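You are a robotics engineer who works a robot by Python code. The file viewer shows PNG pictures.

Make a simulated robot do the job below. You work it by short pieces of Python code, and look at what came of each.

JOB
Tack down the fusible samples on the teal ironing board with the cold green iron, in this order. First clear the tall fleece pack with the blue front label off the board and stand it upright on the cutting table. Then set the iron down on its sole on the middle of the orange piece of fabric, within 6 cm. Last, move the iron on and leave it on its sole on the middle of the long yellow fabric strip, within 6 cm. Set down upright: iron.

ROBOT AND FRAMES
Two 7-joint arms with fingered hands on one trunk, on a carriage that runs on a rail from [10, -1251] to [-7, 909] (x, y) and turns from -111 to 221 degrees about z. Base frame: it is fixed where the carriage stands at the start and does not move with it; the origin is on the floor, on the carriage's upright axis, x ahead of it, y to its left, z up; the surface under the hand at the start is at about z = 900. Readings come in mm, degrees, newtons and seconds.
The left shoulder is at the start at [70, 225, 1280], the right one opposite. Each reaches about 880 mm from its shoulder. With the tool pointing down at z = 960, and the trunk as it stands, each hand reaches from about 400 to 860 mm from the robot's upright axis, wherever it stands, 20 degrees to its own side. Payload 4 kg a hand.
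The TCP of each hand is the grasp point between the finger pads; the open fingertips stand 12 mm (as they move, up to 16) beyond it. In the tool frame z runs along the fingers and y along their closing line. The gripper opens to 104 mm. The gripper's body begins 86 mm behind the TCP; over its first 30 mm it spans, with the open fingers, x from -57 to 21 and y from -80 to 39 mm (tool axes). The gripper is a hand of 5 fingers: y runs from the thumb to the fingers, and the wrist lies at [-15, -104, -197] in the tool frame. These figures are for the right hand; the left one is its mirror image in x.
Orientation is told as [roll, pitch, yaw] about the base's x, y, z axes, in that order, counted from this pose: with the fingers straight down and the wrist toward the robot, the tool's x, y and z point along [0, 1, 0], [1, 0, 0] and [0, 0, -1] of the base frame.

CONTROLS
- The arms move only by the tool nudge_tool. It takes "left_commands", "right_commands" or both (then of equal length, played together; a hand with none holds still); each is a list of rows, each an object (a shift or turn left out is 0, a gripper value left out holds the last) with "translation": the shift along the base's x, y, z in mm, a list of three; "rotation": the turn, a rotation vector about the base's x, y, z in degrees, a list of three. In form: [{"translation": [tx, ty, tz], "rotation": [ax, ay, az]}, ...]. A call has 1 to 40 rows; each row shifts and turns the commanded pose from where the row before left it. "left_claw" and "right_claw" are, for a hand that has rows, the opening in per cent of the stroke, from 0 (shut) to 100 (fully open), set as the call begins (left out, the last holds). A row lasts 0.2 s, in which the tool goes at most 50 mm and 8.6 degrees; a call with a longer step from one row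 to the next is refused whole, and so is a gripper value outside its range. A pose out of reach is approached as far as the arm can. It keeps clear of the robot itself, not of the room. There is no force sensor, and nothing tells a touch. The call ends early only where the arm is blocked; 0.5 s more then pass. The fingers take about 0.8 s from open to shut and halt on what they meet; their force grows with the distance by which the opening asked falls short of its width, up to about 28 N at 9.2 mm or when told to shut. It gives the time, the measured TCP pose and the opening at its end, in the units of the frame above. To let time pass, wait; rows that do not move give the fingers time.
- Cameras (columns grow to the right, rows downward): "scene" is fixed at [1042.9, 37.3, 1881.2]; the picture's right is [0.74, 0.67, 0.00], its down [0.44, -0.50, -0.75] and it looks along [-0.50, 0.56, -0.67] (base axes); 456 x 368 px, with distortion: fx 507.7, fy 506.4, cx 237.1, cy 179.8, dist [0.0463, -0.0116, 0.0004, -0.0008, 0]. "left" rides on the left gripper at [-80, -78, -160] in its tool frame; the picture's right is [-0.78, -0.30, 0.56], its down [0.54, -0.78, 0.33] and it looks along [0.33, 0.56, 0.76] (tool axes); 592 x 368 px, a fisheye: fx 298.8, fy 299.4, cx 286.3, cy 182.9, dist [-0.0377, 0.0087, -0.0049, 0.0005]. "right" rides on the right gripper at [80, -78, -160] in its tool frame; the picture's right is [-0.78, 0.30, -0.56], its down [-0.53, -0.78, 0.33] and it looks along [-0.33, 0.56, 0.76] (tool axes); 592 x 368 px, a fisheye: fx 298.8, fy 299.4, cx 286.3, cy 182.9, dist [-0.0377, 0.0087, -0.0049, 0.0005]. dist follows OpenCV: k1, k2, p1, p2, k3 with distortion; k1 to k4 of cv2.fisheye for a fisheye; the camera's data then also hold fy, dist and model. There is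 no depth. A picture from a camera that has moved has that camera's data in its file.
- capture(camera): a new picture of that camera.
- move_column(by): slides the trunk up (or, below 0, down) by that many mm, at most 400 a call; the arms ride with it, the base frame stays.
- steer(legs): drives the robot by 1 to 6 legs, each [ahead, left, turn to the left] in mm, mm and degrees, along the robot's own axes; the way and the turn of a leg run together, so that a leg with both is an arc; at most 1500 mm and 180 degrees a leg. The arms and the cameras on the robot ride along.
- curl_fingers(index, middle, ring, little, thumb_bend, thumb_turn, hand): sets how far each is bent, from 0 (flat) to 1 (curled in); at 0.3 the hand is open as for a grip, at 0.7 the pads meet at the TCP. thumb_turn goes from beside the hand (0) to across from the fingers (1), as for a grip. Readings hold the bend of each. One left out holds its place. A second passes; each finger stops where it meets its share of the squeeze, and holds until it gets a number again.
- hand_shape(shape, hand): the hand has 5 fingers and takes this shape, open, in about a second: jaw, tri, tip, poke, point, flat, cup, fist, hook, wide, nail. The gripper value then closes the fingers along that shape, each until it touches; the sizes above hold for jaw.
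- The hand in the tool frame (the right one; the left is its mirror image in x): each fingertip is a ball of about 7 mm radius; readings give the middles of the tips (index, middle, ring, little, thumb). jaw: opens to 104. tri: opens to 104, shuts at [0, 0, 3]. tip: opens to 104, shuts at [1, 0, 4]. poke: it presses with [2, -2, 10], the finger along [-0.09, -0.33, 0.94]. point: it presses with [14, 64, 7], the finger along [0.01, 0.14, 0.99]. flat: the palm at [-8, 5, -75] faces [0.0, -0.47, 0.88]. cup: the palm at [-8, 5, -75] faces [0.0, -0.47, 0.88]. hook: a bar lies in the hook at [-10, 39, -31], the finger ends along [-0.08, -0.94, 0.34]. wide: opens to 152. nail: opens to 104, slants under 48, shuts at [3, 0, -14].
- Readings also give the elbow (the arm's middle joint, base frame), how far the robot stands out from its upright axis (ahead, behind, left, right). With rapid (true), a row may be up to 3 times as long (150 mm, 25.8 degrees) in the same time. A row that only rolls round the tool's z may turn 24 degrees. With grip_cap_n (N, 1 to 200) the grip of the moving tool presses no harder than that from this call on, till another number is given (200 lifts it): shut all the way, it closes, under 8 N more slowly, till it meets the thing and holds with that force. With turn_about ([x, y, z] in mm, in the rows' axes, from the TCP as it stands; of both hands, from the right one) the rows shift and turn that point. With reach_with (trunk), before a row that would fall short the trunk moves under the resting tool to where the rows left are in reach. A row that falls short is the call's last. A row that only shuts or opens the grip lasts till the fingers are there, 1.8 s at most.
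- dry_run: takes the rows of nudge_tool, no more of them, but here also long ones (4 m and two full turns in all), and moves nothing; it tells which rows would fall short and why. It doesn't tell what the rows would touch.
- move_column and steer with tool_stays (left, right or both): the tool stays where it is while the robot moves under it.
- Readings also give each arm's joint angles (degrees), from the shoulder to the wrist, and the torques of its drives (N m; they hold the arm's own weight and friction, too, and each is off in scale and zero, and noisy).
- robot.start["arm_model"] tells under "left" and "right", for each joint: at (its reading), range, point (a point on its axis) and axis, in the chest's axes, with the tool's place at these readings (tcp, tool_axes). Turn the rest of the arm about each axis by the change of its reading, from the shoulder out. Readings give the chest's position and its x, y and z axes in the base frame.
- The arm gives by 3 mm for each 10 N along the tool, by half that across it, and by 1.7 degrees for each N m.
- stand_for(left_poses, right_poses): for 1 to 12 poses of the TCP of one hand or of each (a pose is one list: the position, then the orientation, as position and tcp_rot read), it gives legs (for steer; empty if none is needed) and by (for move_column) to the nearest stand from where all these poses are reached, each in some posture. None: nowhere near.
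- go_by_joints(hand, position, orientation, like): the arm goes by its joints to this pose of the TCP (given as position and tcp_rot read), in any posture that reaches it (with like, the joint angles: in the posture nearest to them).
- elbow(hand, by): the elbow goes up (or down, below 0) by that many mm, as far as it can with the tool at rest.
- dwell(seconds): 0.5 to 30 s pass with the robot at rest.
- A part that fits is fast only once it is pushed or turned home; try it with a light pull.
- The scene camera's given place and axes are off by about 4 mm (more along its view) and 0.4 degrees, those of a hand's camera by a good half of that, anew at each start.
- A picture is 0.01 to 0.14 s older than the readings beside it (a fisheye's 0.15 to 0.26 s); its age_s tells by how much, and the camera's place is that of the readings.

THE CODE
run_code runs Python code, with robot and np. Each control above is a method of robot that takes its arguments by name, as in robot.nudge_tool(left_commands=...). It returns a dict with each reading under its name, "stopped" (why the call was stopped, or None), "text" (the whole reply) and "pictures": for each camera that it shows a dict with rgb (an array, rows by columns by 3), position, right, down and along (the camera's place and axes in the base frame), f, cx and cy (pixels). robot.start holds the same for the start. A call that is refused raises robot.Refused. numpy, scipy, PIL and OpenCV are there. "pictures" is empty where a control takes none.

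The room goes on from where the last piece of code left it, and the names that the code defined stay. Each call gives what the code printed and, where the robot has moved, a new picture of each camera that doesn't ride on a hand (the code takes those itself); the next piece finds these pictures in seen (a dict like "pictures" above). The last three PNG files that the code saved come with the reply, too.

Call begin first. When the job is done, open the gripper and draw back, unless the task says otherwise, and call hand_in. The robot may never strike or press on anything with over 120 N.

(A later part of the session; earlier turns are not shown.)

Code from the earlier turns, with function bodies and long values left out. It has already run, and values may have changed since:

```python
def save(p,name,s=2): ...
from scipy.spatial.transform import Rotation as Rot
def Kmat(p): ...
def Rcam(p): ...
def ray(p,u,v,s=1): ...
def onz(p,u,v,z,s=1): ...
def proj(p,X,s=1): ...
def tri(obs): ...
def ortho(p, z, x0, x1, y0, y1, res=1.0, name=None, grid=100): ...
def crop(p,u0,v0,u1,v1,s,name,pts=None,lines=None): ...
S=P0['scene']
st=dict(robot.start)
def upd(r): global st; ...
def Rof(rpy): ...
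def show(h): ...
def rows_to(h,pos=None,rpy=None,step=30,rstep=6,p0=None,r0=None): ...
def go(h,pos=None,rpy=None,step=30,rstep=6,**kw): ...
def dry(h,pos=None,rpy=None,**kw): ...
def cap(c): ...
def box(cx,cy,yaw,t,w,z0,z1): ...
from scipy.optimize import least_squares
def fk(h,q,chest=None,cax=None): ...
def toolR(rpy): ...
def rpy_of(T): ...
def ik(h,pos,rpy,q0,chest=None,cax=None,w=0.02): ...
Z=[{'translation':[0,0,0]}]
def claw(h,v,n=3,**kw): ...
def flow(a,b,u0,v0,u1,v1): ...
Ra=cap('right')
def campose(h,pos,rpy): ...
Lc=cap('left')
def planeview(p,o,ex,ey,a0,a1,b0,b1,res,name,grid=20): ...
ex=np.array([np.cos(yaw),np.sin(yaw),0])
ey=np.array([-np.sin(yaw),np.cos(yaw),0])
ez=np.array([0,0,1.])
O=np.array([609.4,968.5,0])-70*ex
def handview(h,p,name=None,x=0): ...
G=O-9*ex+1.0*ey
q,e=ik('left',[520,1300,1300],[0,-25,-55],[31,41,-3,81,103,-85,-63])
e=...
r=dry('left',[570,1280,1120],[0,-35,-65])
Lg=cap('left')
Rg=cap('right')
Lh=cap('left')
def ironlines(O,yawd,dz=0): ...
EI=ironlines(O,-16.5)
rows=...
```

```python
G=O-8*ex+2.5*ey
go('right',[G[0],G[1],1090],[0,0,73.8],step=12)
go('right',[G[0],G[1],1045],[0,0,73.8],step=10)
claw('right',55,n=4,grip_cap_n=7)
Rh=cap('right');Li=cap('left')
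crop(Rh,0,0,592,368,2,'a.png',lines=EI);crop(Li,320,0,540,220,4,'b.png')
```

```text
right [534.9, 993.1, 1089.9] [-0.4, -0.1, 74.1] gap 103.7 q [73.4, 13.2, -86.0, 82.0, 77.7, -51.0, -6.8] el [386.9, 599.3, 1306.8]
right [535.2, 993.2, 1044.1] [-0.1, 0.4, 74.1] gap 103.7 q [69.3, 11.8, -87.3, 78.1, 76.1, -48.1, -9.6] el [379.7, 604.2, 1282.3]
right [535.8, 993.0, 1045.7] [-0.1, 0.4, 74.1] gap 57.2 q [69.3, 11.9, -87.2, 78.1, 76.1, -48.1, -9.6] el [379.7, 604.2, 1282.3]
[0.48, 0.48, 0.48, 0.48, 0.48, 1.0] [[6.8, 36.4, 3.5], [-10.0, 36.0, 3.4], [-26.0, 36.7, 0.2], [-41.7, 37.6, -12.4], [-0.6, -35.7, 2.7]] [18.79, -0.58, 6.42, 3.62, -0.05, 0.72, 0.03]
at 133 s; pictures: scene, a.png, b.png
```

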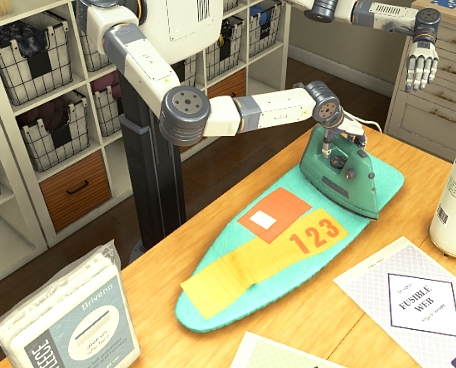

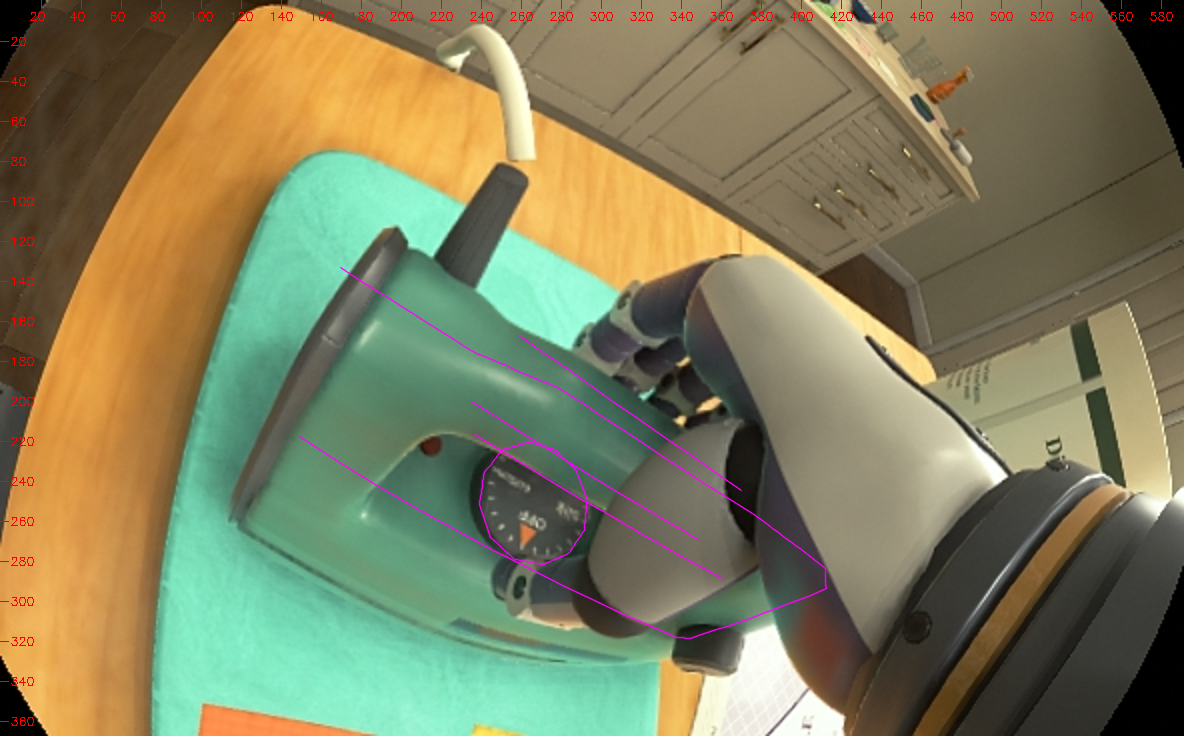

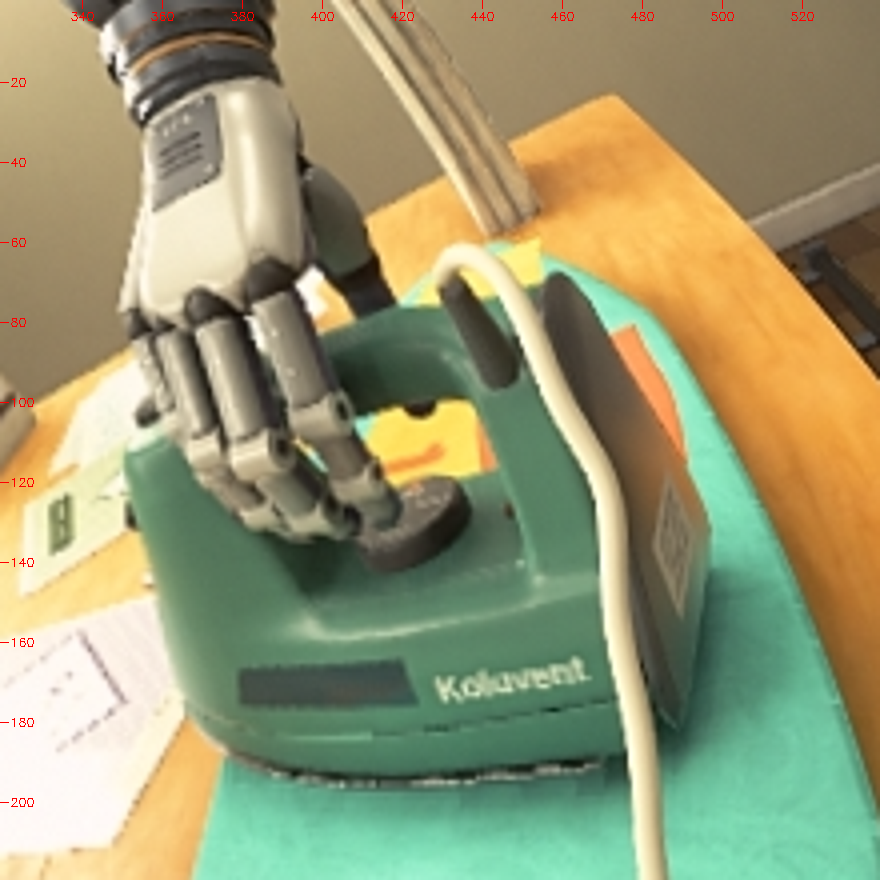

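```python
claw('right',0,n=8,grip_cap_n=6)
Ri=cap('right');Lj=cap('left')
print(flow(Li,Lj,370,150,470,195),flow(Rh,Ri,130,110,250,280))
crop(Ri,100,0,460,368,3,'a.png',lines=EI);crop(Lj,320,0,540,220,4,'b.png')
```

```text
right [537.2, 993.5, 1044.7] [0.4, 0.4, 73.7] gap 4.5 q [69.1, 11.9, -87.1, 77.9, 76.3, -48.0, -9.6] el [379.8, 604.5, 1282.2]
[0.69, 0.71, 0.71, 0.7, 0.67, 1.0] [[7.1, 6.9, 3.8], [-10.9, 4.6, 3.3], [-27.4, 1.7, 0.8], [-40.3, 11.3, -12.6], [-0.2, -11.0, 2.1]] [19.8, 0.13, 7.15, 3.83, -0.04, 0.88, 0.04]
(array([-0.92, -0.56], dtype=float32), 0.928) (array([ 0.2 , -0.17], dtype=float32), 0.971)
at 140 s; pictures: scene, a.png, b.png
```

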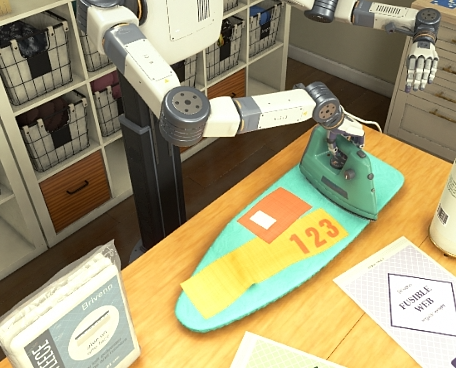

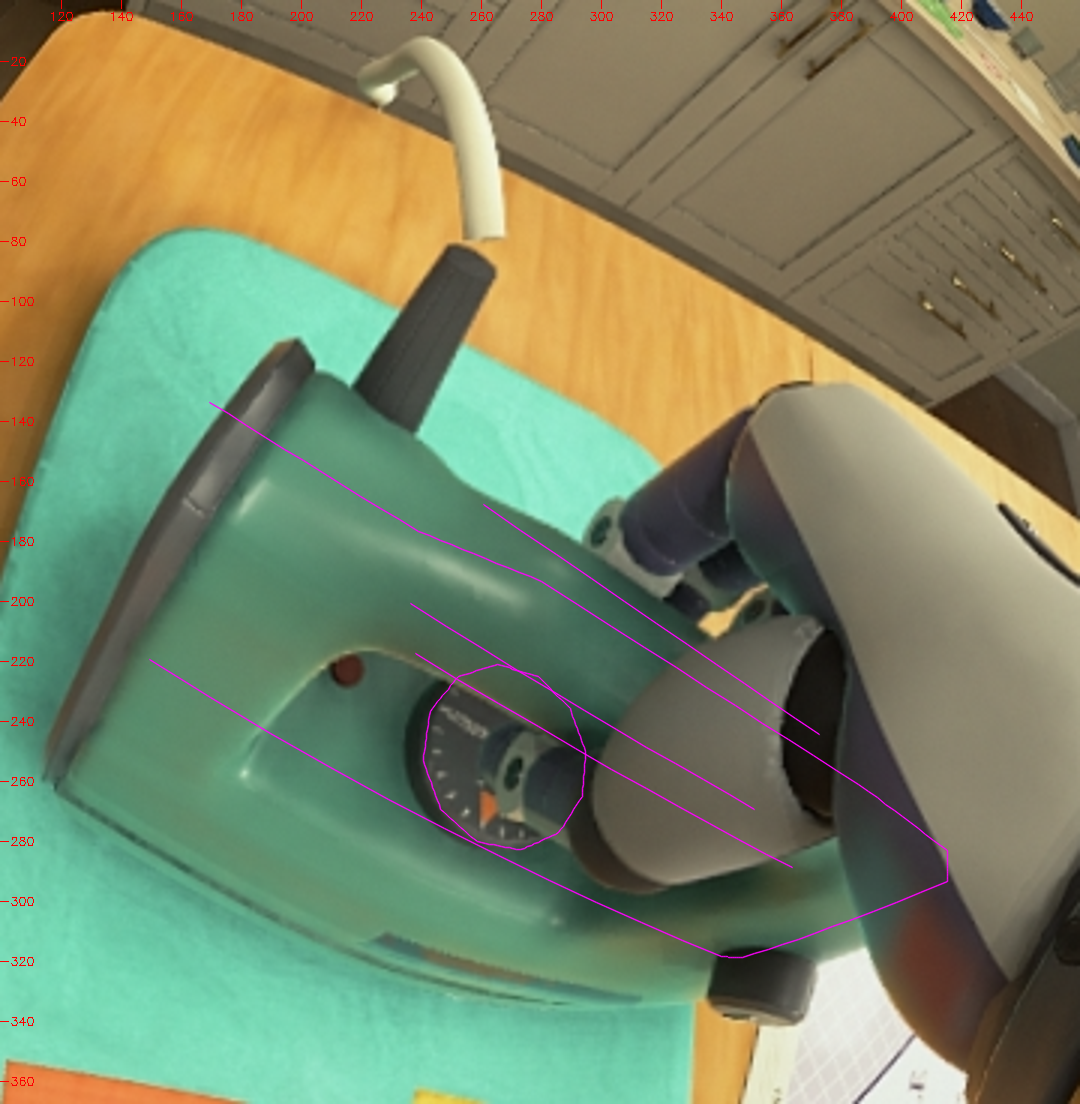

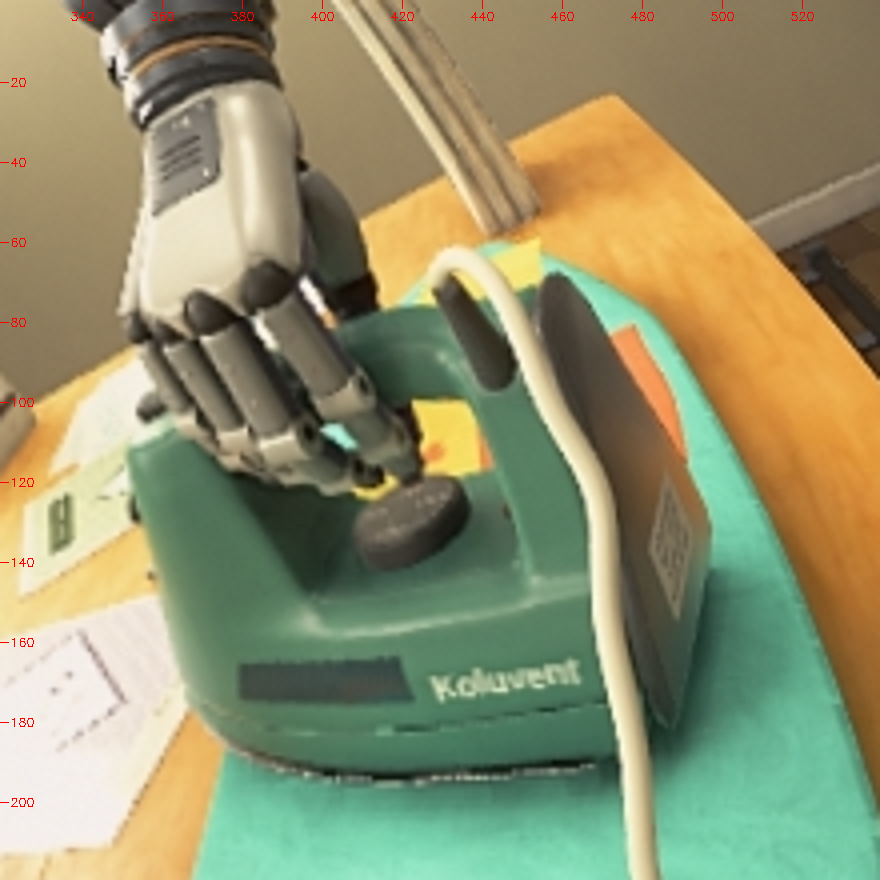

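```python
claw('right',0,n=4,grip_cap_n=200)
Lk=cap('left')
upd(robot.curl_fingers(index=0.76,middle=0.80,ring=0.80,little=0.78,thumb_bend=0.76,hand='right')); show('right'); print(st['right_bend'],st['right_fingertips'],st['right_joint torques'])
Rj=cap('right');Ll=cap('left')
print(flow(Li,Lk,370,150,460,195),flow(Li,Ll,370,150,460,195),flow(Rh,Rj,130,110,250,280))
crop(Rj,100,0,460,368,3,'a.png',lines=EI);crop(Ll,320,0,540,220,4,'b.png')
```

```text
right [534.4, 993.2, 1042.6] [0.3, 0.0, 73.8] gap 5.4 q [68.9, 12.1, -87.1, 78.1, 76.1, -47.7, -9.5] el [378.0, 605.6, 1277.8]
[0.71, 0.73, 0.72, 0.69, 0.67, 1.0] [[6.9, 5.7, 1.9], [-10.0, 0.5, 0.1], [-27.0, 0.7, 0.7], [-42.0, 11.9, -13.1], [0.7, -6.1, -0.6]] [22.54, -1.43, 9.38, 3.71, 0.01, 1.52, 0.12]
right [536.5, 993.6, 1043.4] [0.8, 0.6, 73.9] gap 0.0 q [69.0, 11.7, -86.9, 77.5, 77.1, -48.4, -10.2] el [377.4, 605.1, 1282.9]
[0.72, 0.77, 0.75, 0.72, 0.7, 1.0] [[7.2, 4.6, 1.2], [-10.1, -5.5, -9.9], [-25.7, -4.6, -9.9], [-41.1, 5.9, -15.1], [2.2, -9.5, 3.6]] [24.22, -1.87, 9.78, 5.08, 0.11, 1.82, 0.03]
(array([-0.01, -0.67], dtype=float32), 0.944) (array([ 3.45, -0.12], dtype=float32), 0.742) (array([  4.74, -10.07], dtype=float32), 0.836)
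at 147 s; pictures: scene, a.png, b.png
```

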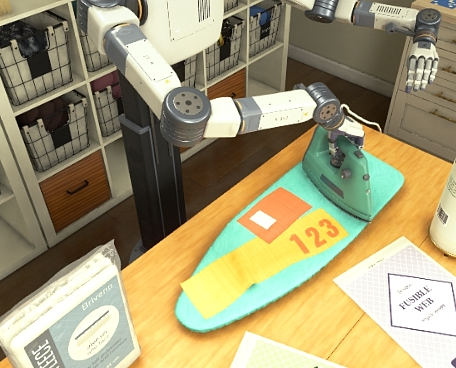

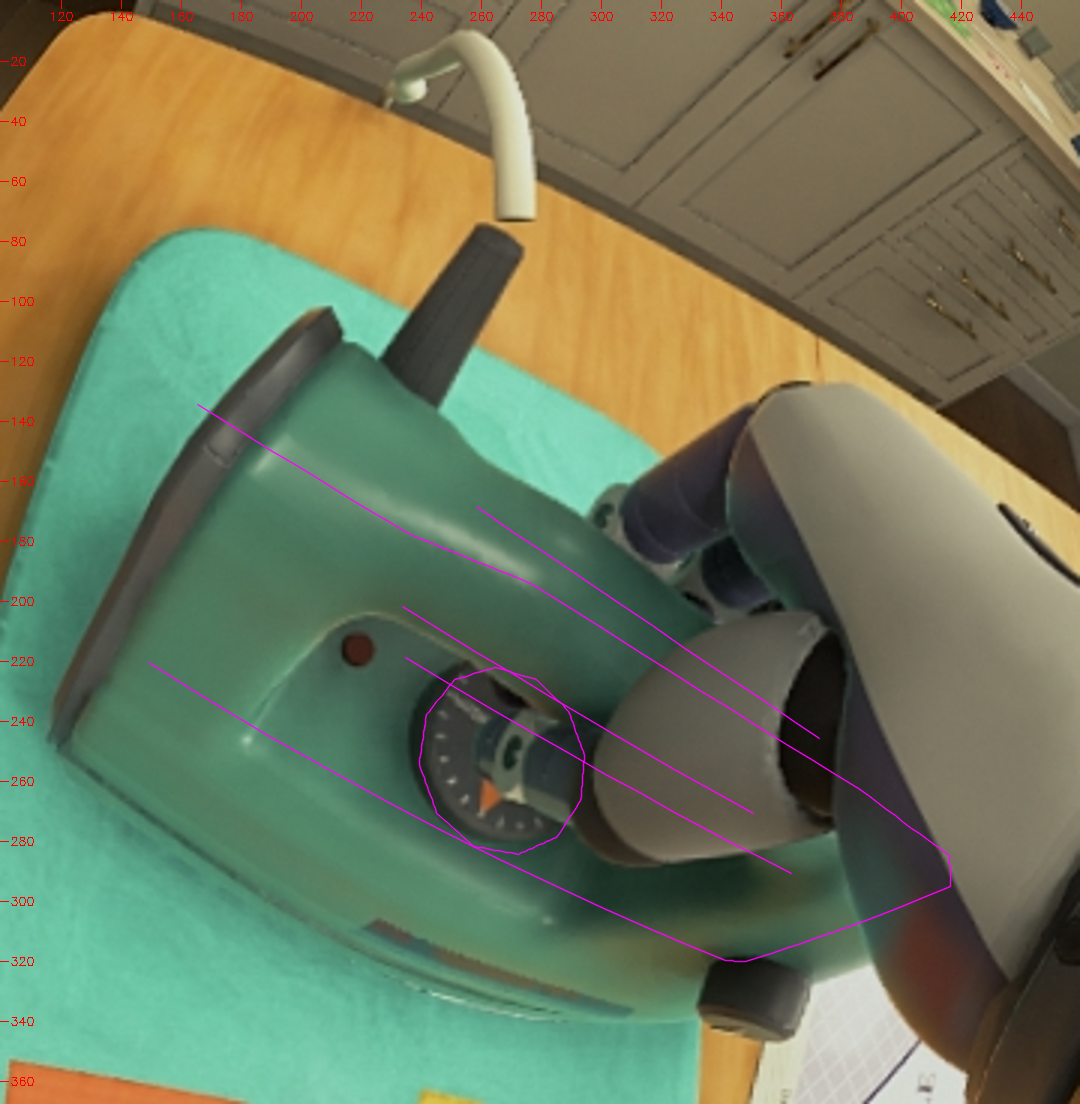

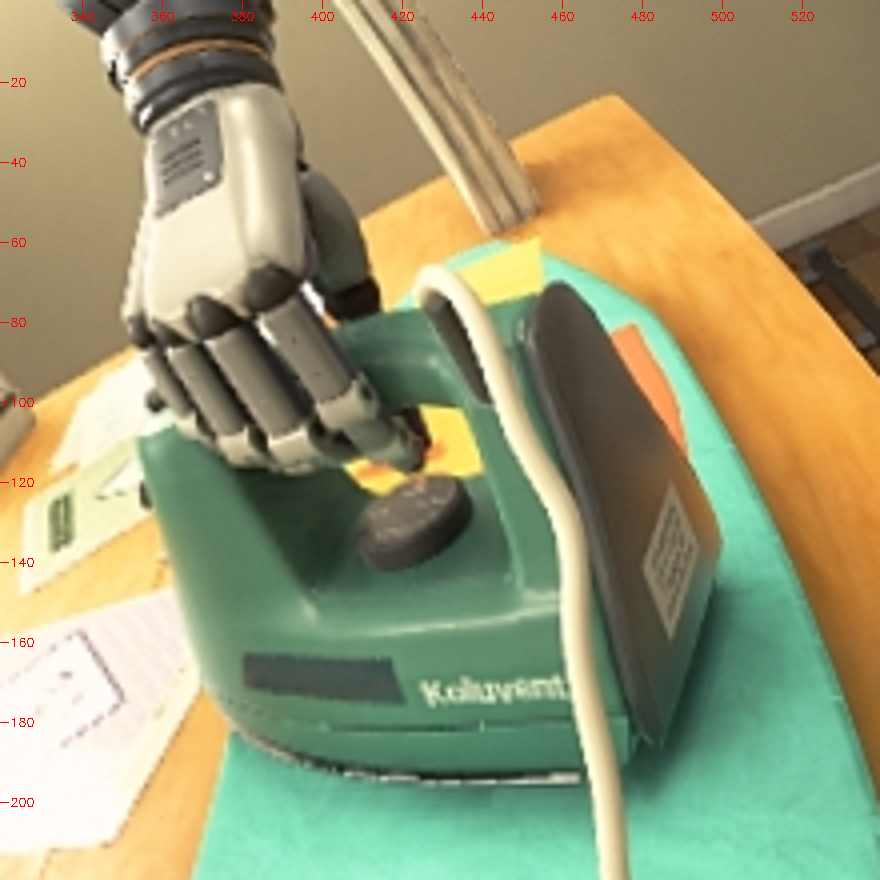

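```python
upd(robot.nudge_tool(right_commands=[{'translation':[0,0,5]}]*7)); show('right'); print(st['right_bend'],st['right_fingertips'],st['right_joint torques'])
upd(robot.dwell(seconds=1))
Rk=cap('right');Lm=cap('left');Sk=cap('scene')
print(flow(Rj,Rk,150,150,250,280))
crop(Rk,100,0,460,368,3,'a.png');crop(Lm,320,0,540,220,4,'b.png');crop(Sk,280,85,410,230,7,'c.png')
```

```text
right [535.1, 992.9, 1080.0] [0.4, 0.6, 73.6] gap 0.7 q [72.0, 12.7, -85.7, 80.9, 77.1, -51.2, -6.9] el [384.8, 600.4, 1299.8]
[0.72, 0.79, 0.76, 0.72, 0.7, 1.0] [[6.5, 3.7, -1.0], [-10.2, -7.5, -13.5], [-25.5, -5.1, -9.0], [-40.5, 4.1, -14.8], [3.0, -10.6, 4.5]] [25.6, -0.69, 12.12, 5.22, 0.0, 2.16, -0.04]
(array([-0.43, -3.54], dtype=float32), 0.944)
at 155 s; pictures: scene, a.png, b.png, c.png
```

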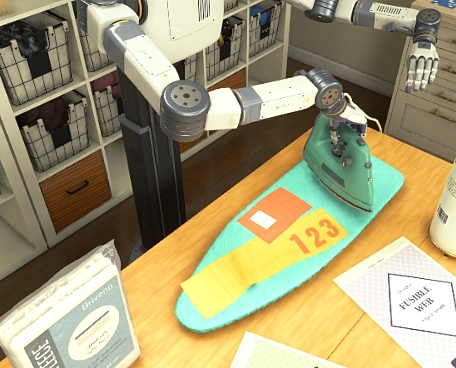

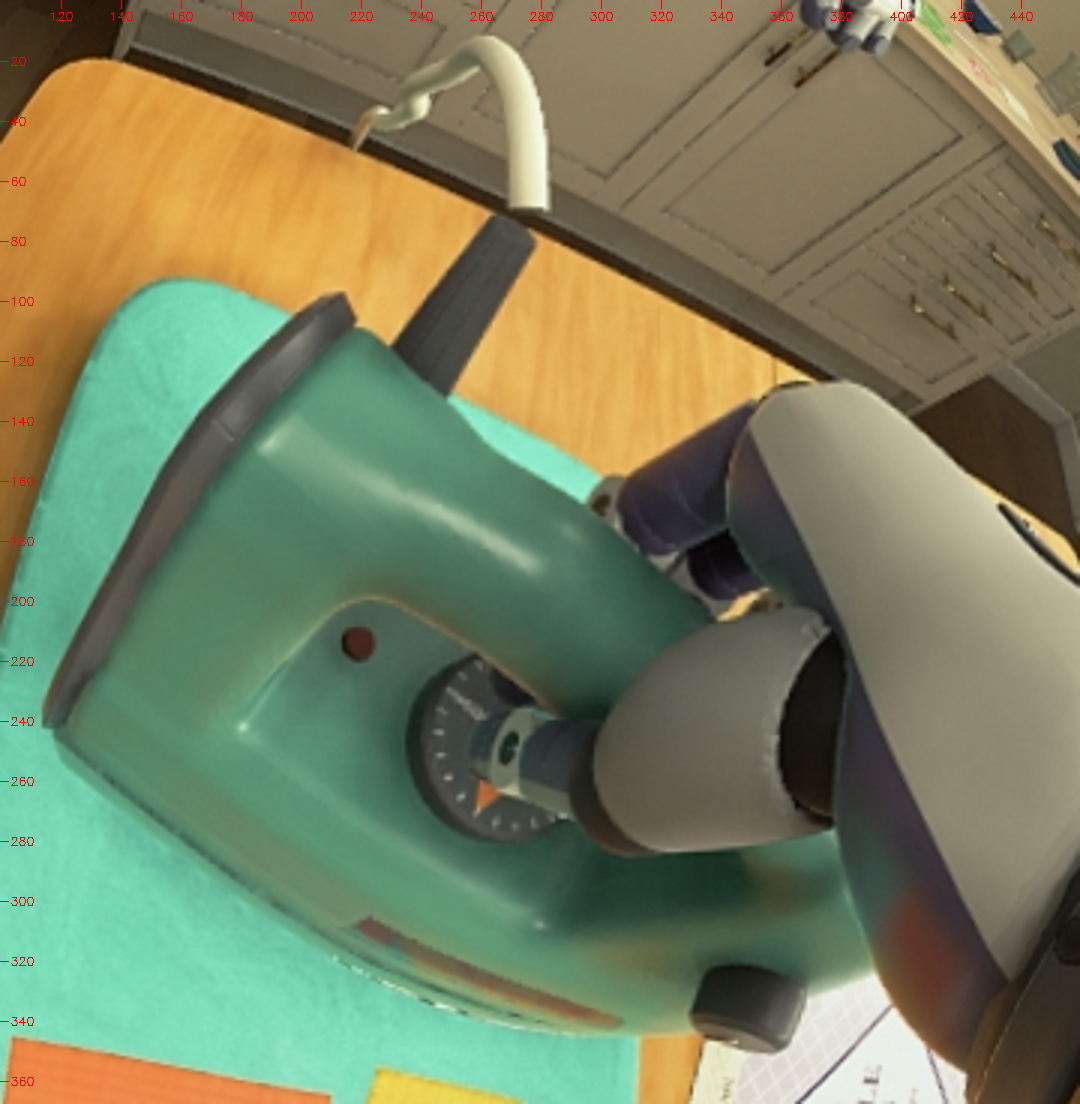

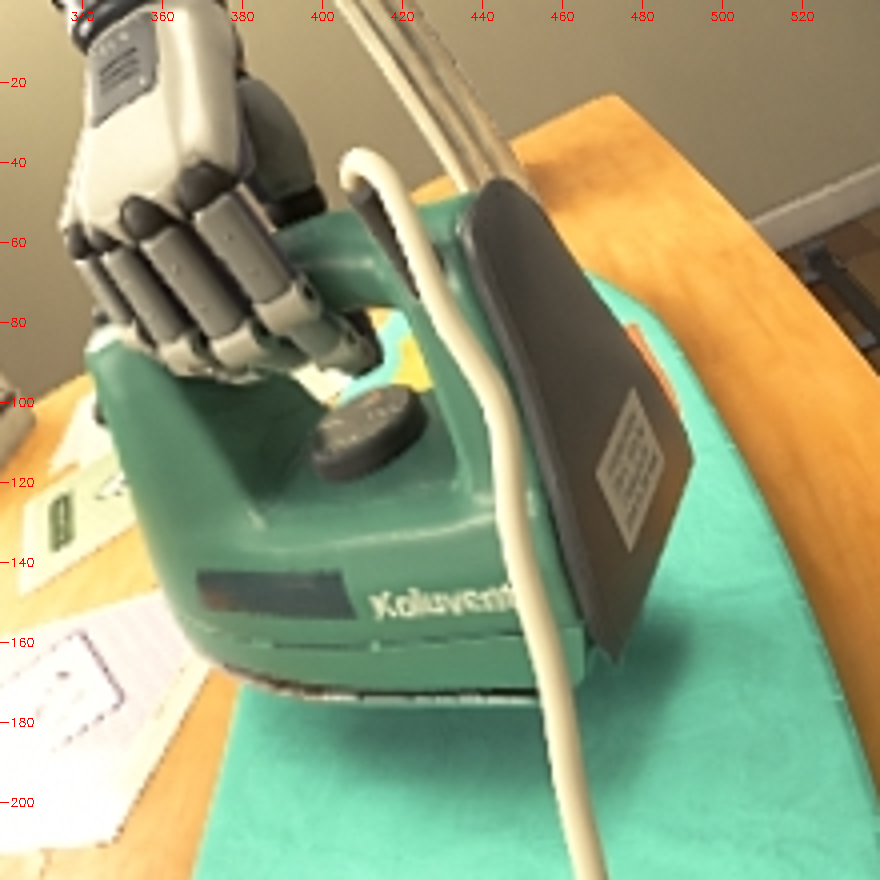

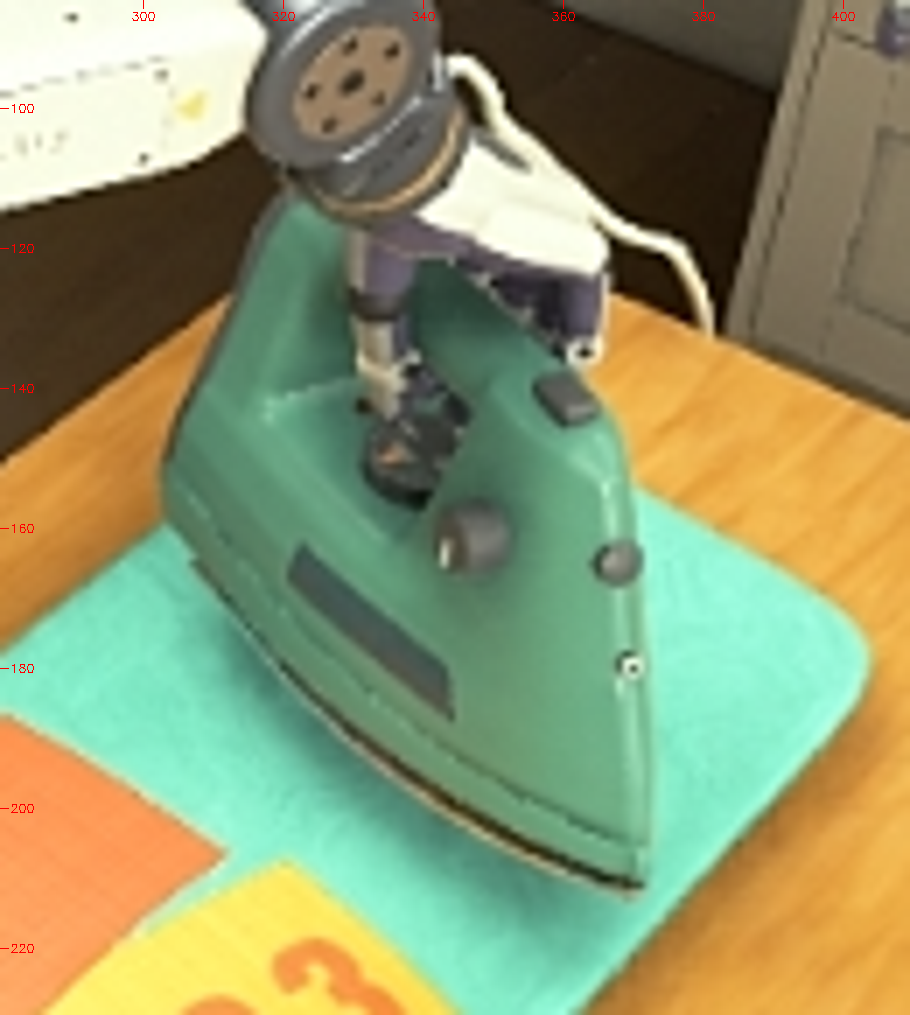

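```python
def W(s,l,z): return O+s*ex+l*ey+z*ez
def cpx(x,y,u0,v0,s): return np.array([u0+x/s-0.5,v0+y/s-0.5])
def onray(p,uv,X):
    d=ray(p,uv[0],uv[1]); return p['position']+d*((X-p['position'])@d)
LM={}
obs=[]
def add(name,pb,b,cb,X,pn,n,cn):
    LM[name]=onray(pb,cpx(*b,*cb),X); obs.append((name,pn,cpx(*n,*cn)))
    print(name,np.linalg.norm(LM[name]-X).round(1),end='; ')
for nm,b,n,X in [('s_nose',(648,875),(642,892),(161,2,933)),('s_nozzle',(623,662),(631,665),(133,2,1019)),('s_cap',(605,565),(619,562),(118,2,1050)),('s_button',(539,410),(566,398),(70,2,1095)),('s_wrt',(268,563),(300,546),(-12,-50,990)),('s_wfb',(450,727),(455,722),(78,-38,975))]:
    add(nm,S,b,(285,95,7),W(*X),Sk,n,(280,85,7))
for nm,b,n,X in [('l_wft',(238,668),(198,570),(76,40,992)),('l_wrt',(406,659),(343,570),(-12,52,990)),('l_wrb',(418,704),(355,619),(-12,54,972)),('l_heel',(675,728),(615,662),(-112,54,945)),('l_top',(555,273),(492,180),(-100,5,1081)),('l_boot',(448,282),(360,190),(-72,36,1105))]:
    add(nm,Lh,b,(320,0,4),W(*X),Lm,n,(320,0,4))
for nm,b,n,X in [('r_lamp',(346,670),(357,643),(-44,2,1010)),('r_heel',(45,777),(45,722),(-112,-50,945)),('r_top',(298,338),(343,292),(-97,22,1078)),('r_boot',(472,255),(513,226),(-72,36,1105)),('r_knob',(765,995),(750,1015),(72,-32,1045)),('r_ptr',(485,822),(482,810),(-2,-16,1018))]:
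    add(nm,Ri,b,(100,0,3),W(*X),Rk,n,(100,0,3))
C0=W(25,2.5,932)   # middle of the iron, at the sole
def fitpose(obs,x0=np.zeros(6)):
    def f(x):
        R=Rot.from_rotvec(x[3:],degrees=True)
        return np.concatenate([proj(p,R.apply(LM[n]-C0)+C0+x[:3])[0]-uv for n,p,uv in obs])
    s=least_squares(f,x0,loss='soft_l1'); return s.x,s.fun
x,res=fitpose(obs); print();print(x.round(1),res.round(1))
Riron=Rot.from_rotvec(x[3:],degrees=True)*Rot.from_euler('z',-16.5,degrees=True); Ciron=C0+x[:3]
print('iron rpy',Riron.as_euler('xyz',degrees=True).round(1),'centre',Ciron.round(1))
```

```text
s_nose 11.4; s_nozzle 6.6; s_cap 5.9; s_button 8.0; s_wrt 17.6; s_wfb 20.9; l_wft 7.3; l_wrt 10.3; l_wrb 13.3; l_heel 20.0; l_top 3.9; l_boot 4.8; r_lamp 0.4; r_heel 16.1; r_top 2.6; r_boot 6.6; r_knob 5.2; r_ptr 2.1; 
[-2.1 -4.9 40.  -1.8 -0.1 -8.4] [ 0.8 -0.3  0.4 -0.6  0.6 -0.6  0.8 -0.7  0.6 -0.8  0.8 -0.6 -0.7 -0.1
  0.5  0.5  1.  -0.1  0.6  0.8  0.2 -0.2  1.3 -0.4 -0.1  0.2  0.4  0.7
  1.1  0.   1.  -0.2 -1.4  2.1 -1.7  0.1]
iron rpy [ -1.6  -0.8 -24.9] centre [564.9 978.8 972. ]
at 155 s; pictures: none, as the robot has not moved
```

```python
# iron pose in the tool frame
def set_inhand(Riron,Ciron):
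    global Rrel,Crel
    Rt=Rof(st['right_tcp_rot']); Rrel=Rt.inv()*Riron; Crel=Rt.inv().apply(Ciron-np.array(st['right_position']))
def tcp_for(C,yawd):
    Rt=Rot.from_euler('z',yawd,degrees=True)*Rrel.inv(); return np.array(C,float)-Rt.apply(Crel),Rt.as_euler('xyz',degrees=True)
def iron_now():
    Rt=Rof(st['right_tcp_rot']); return (np.array(st['right_position'])+Rt.apply(Crel)).round(1),(Rt*Rrel).as_euler('xyz',degrees=True).round(1)
set_inhand(Riron,Ciron)
# fabric centres from the left camera's overview
oc=np.array([onz(Lc,u,v,932,2) for u,v in [(847,435),(897,541),(1054,437),(995,335)]]); print(oc.round(),oc.mean(0))
yc=np.array([onz(Lc,u,v,932,2) for u,v in [(803,321),(829,425),(1179,271),(1130,184)]]); print(yc.round(),yc.mean(0))
yc2=np.array([onz(Ra,u,v,932,2) for u,v in [(124,272),(61,268),(105,544),(193,532)]]); print(yc2.round(),yc2.mean(0))
ORANGE=np.array([493,788.]) 
p,rpy=tcp_for([*ORANGE,985],-90); print(p,rpy)
dry('right',p,rpy)
```

```text
[[550. 874. 932.]
 [437. 878. 932.]
 [434. 701. 932.]
 [549. 696. 932.]] [492.50032088 787.21518291 932.        ]
[[678. 854. 932.]
 [568. 885. 932.]
 [474. 464. 932.]
 [582. 437. 932.]] [575.43898598 659.93845077 932.        ]
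[[680. 866. 932.]
 [572. 890. 932.]
 [472. 470. 932.]
 [580. 443. 932.]] [576.20611684 667.31585759 932.        ]
[ 490.17709906  819.31596794 1093.38947284] [ 0.90309021 -1.13258232  8.47376478]
every row is in reach
right fingertips at the last pose, as now bent (base frame): [[493.0, 827.0, 1095.0], [484.0, 808.0, 1107.0], [488.0, 793.0, 1102.0], [500.0, 779.0, 1108.0], [480.0, 821.0, 1089.0]]
at 157 s; pictures: scene
```

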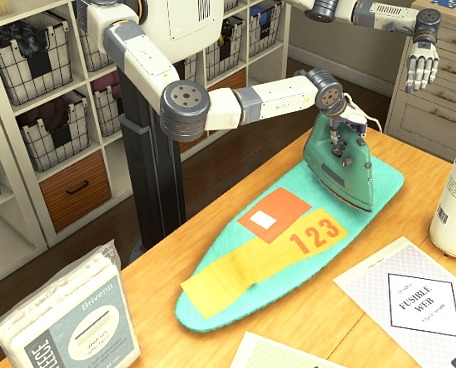

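```python
go('right',np.array(st['right_position'])+[0,0,12],None,step=6)
go('right',p,rpy,step=9,rstep=3)
upd(robot.dwell(seconds=1))
print(st['right_bend'],st['right_joint torques'],iron_now())
Rl=cap('right');Ln=cap('left');Sl=cap('scene')
print(flow(Rk,Rl,150,150,250,280))
def ironE():
    C,r=iron_now(); y=np.radians(r[2]); return ironlines(C-25*np.array([np.cos(y),np.sin(y),0]),r[2],C[2]-932)
crop(Rl,0,0,592,368,2,'a.png');crop(Ln,300,0,592,300,3,'b.png',lines=ironE());crop(Sl,170,80,420,340,4,'c.png',lines=ironE())
```

```text
right [535.4, 993.0, 1092.1] [0.4, 0.6, 73.7] gap 0.7 q [73.0, 12.9, -85.1, 81.9, 77.5, -52.4, -6.3] el [385.9, 597.8, 1305.5]
right [489.8, 818.5, 1095.2] [0.4, -1.5, 8.7] gap 0.8 q [64.9, 36.1, -83.2, 120.8, 31.3, -82.5, 76.0] el [325.7, 473.0, 1277.7]
[0.72, 0.79, 0.76, 0.73, 0.7, 1.0] [21.37, 1.5, 10.53, 4.85, -2.5, 0.24, 0.19] (array([493.3, 786. , 987. ]), array([  0.3,  -0.5, -89.8]))
(array([-0.93,  5.15], dtype=float32), 0.647)
at 168 s; pictures: scene, a.png, b.png, c.png
```

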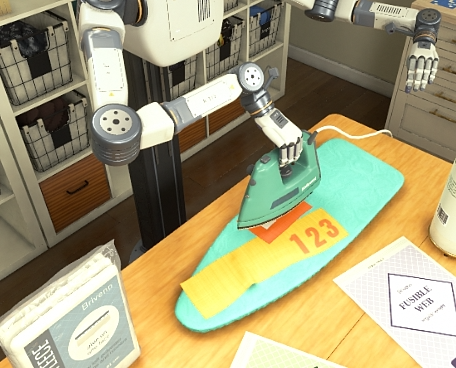

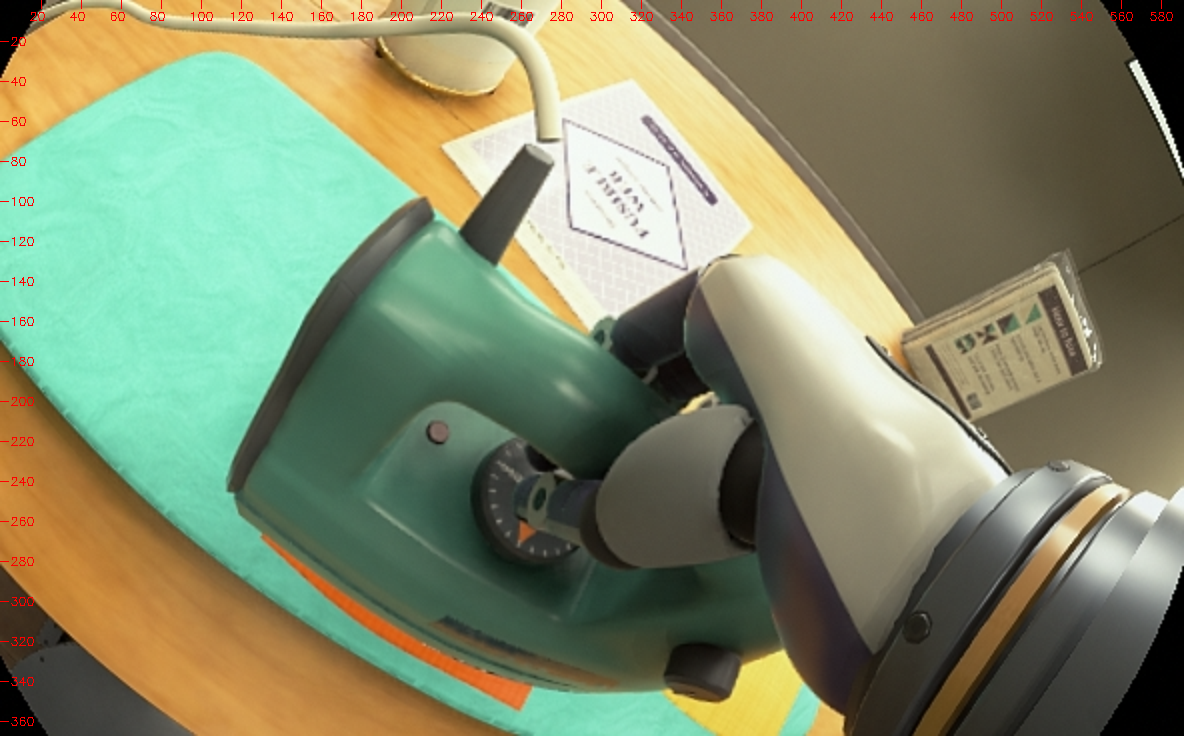

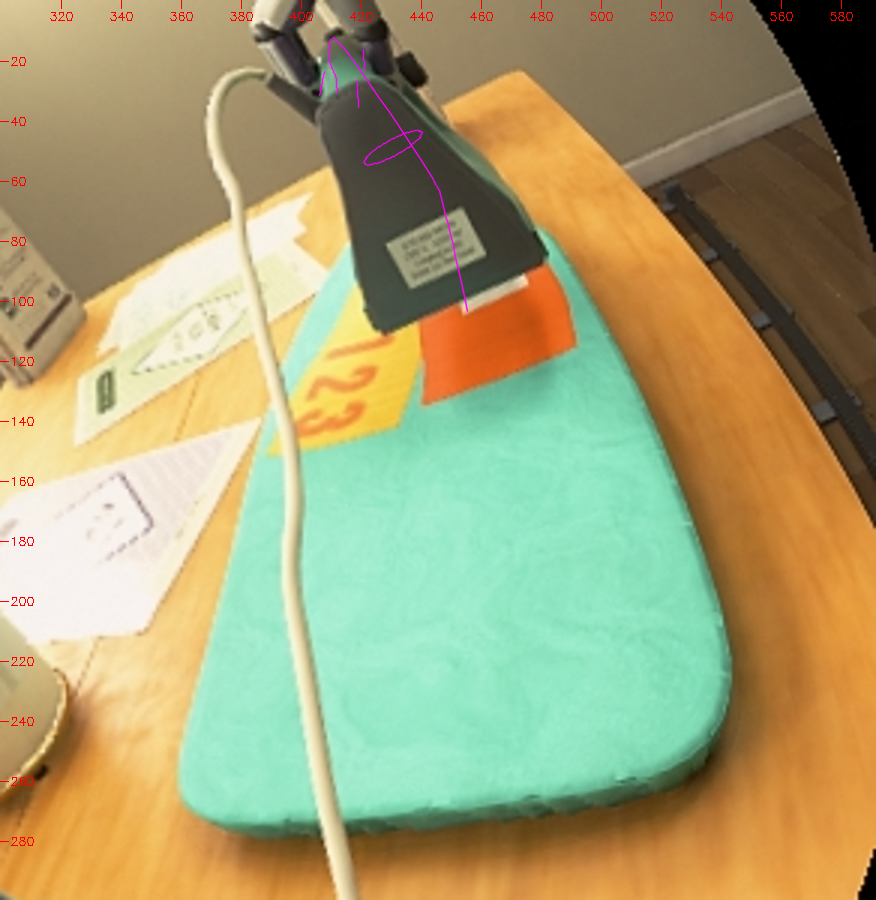

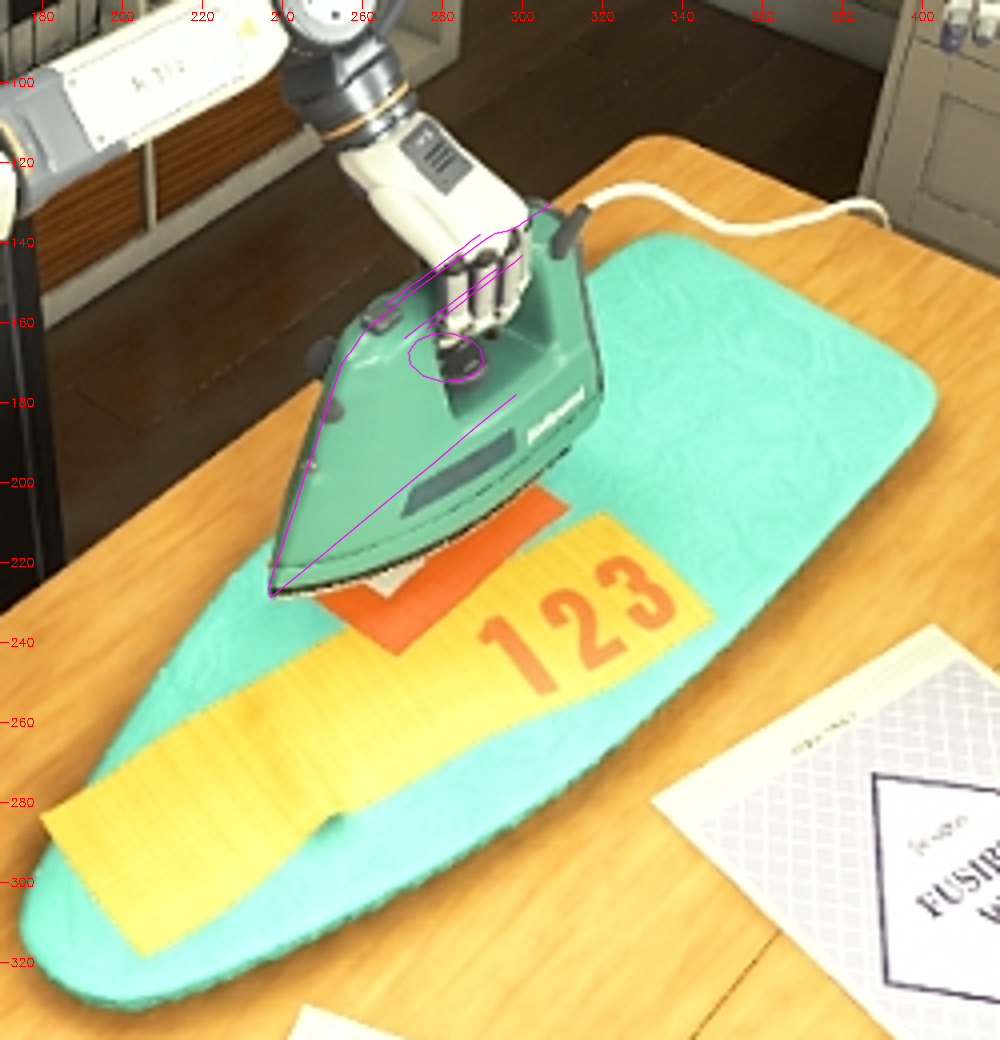

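```python
def Fz(t0,h='right'):
    pos,T,pts,axs=fk(h,st[h+'_joint angles']); C=iron_now()[0]
    J=np.array([np.cross(a,(C-p_)/1000)[2] for a,p_ in zip(axs,pts)]); w=np.array([1,1,1,1,4,4,1.])
    d=np.array(st[h+'_joint torques'])-t0
    return round(float(-(J*w*w)@d/((J*w*w)@J)),1)
def lower(nmax,step=2.5,thr=9):
    t0=np.array(st['right_joint torques'])
    for i in range(nmax):
        upd(robot.nudge_tool(right_commands=[{'translation':[0,0,-step]}]+Z))
        f=Fz(t0); print(iron_now(),st['right_position'],f,st['right_joint torques'])
        if f>thr: break
go('right',np.array(p)+[0,0,-41],rpy,step=6)
print(iron_now(),st['right_joint torques'])
lower(8)
Rl=cap('right');Ln=cap('left');Sl=cap('scene')
crop(Rl,0,0,592,368,2,'a.png');crop(Ln,380,0,540,180,5,'b.png',lines=ironE());crop(Sl,200,110,360,280,6,'c.png',lines=ironE())
```

```text
right [489.2, 818.5, 1051.6] [1.2, -1.1, 8.4] gap 0.7 q [60.3, 36.0, -85.5, 117.1, 26.0, -77.4, 76.9] el [314.7, 473.2, 1259.3]
(array([491.8, 787.7, 943.1]), array([ -0.1,   0.3, -90.1])) [20.05, 1.86, 10.03, 5.74, -2.38, 0.45, 0.0]
(array([492.5, 790.2, 940.2]), array([  0. ,   0.4, -90. ])) [489.6, 820.8, 1048.8] 0.0 [20.31, 1.41, 9.82, 5.92, -2.33, 0.39, 0.08]
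(array([492.8, 788.8, 938.8]), array([  0.1,   0.3, -90.1])) [489.8, 819.5, 1047.4] 0.2 [20.04, 1.02, 9.71, 5.99, -2.35, 0.41, 0.12]
(array([491.9, 789.6, 935.9]), array([ -0.1,   0.5, -90. ])) [489.3, 820.0, 1044.6] -0.2 [19.91, 1.04, 10.12, 6.04, -2.38, 0.52, 0.11]
(array([493.6, 789.1, 931.9]), array([  0.1,   0.3, -90. ])) [490.5, 819.8, 1040.5] 0.4 [20.46, 1.22, 10.03, 5.84, -2.1, 0.49, 0.06]
(array([493.9, 790.8, 933.3]), array([  0.1,   0.3, -90. ])) [490.8, 821.5, 1041.9] 3.9 [18.62, 1.25, 8.74, 5.48, -1.86, 0.23, 0.1]
(array([493.1, 789.4, 932.5]), array([  0.2,   0.1, -90. ])) [490.0, 820.5, 1040.9] 7.9 [16.64, 2.11, 7.66, 4.81, -1.48, 0.05, 0.1]
(array([492. , 789.5, 931.3]), array([  0.2,   0. , -89.9])) [488.8, 820.8, 1039.7] 14.1 [14.53, 2.34, 5.49, 5.13, -0.54, 0.25, 0.15]
at 181 s; pictures: scene, a.png, b.png, c.png
```

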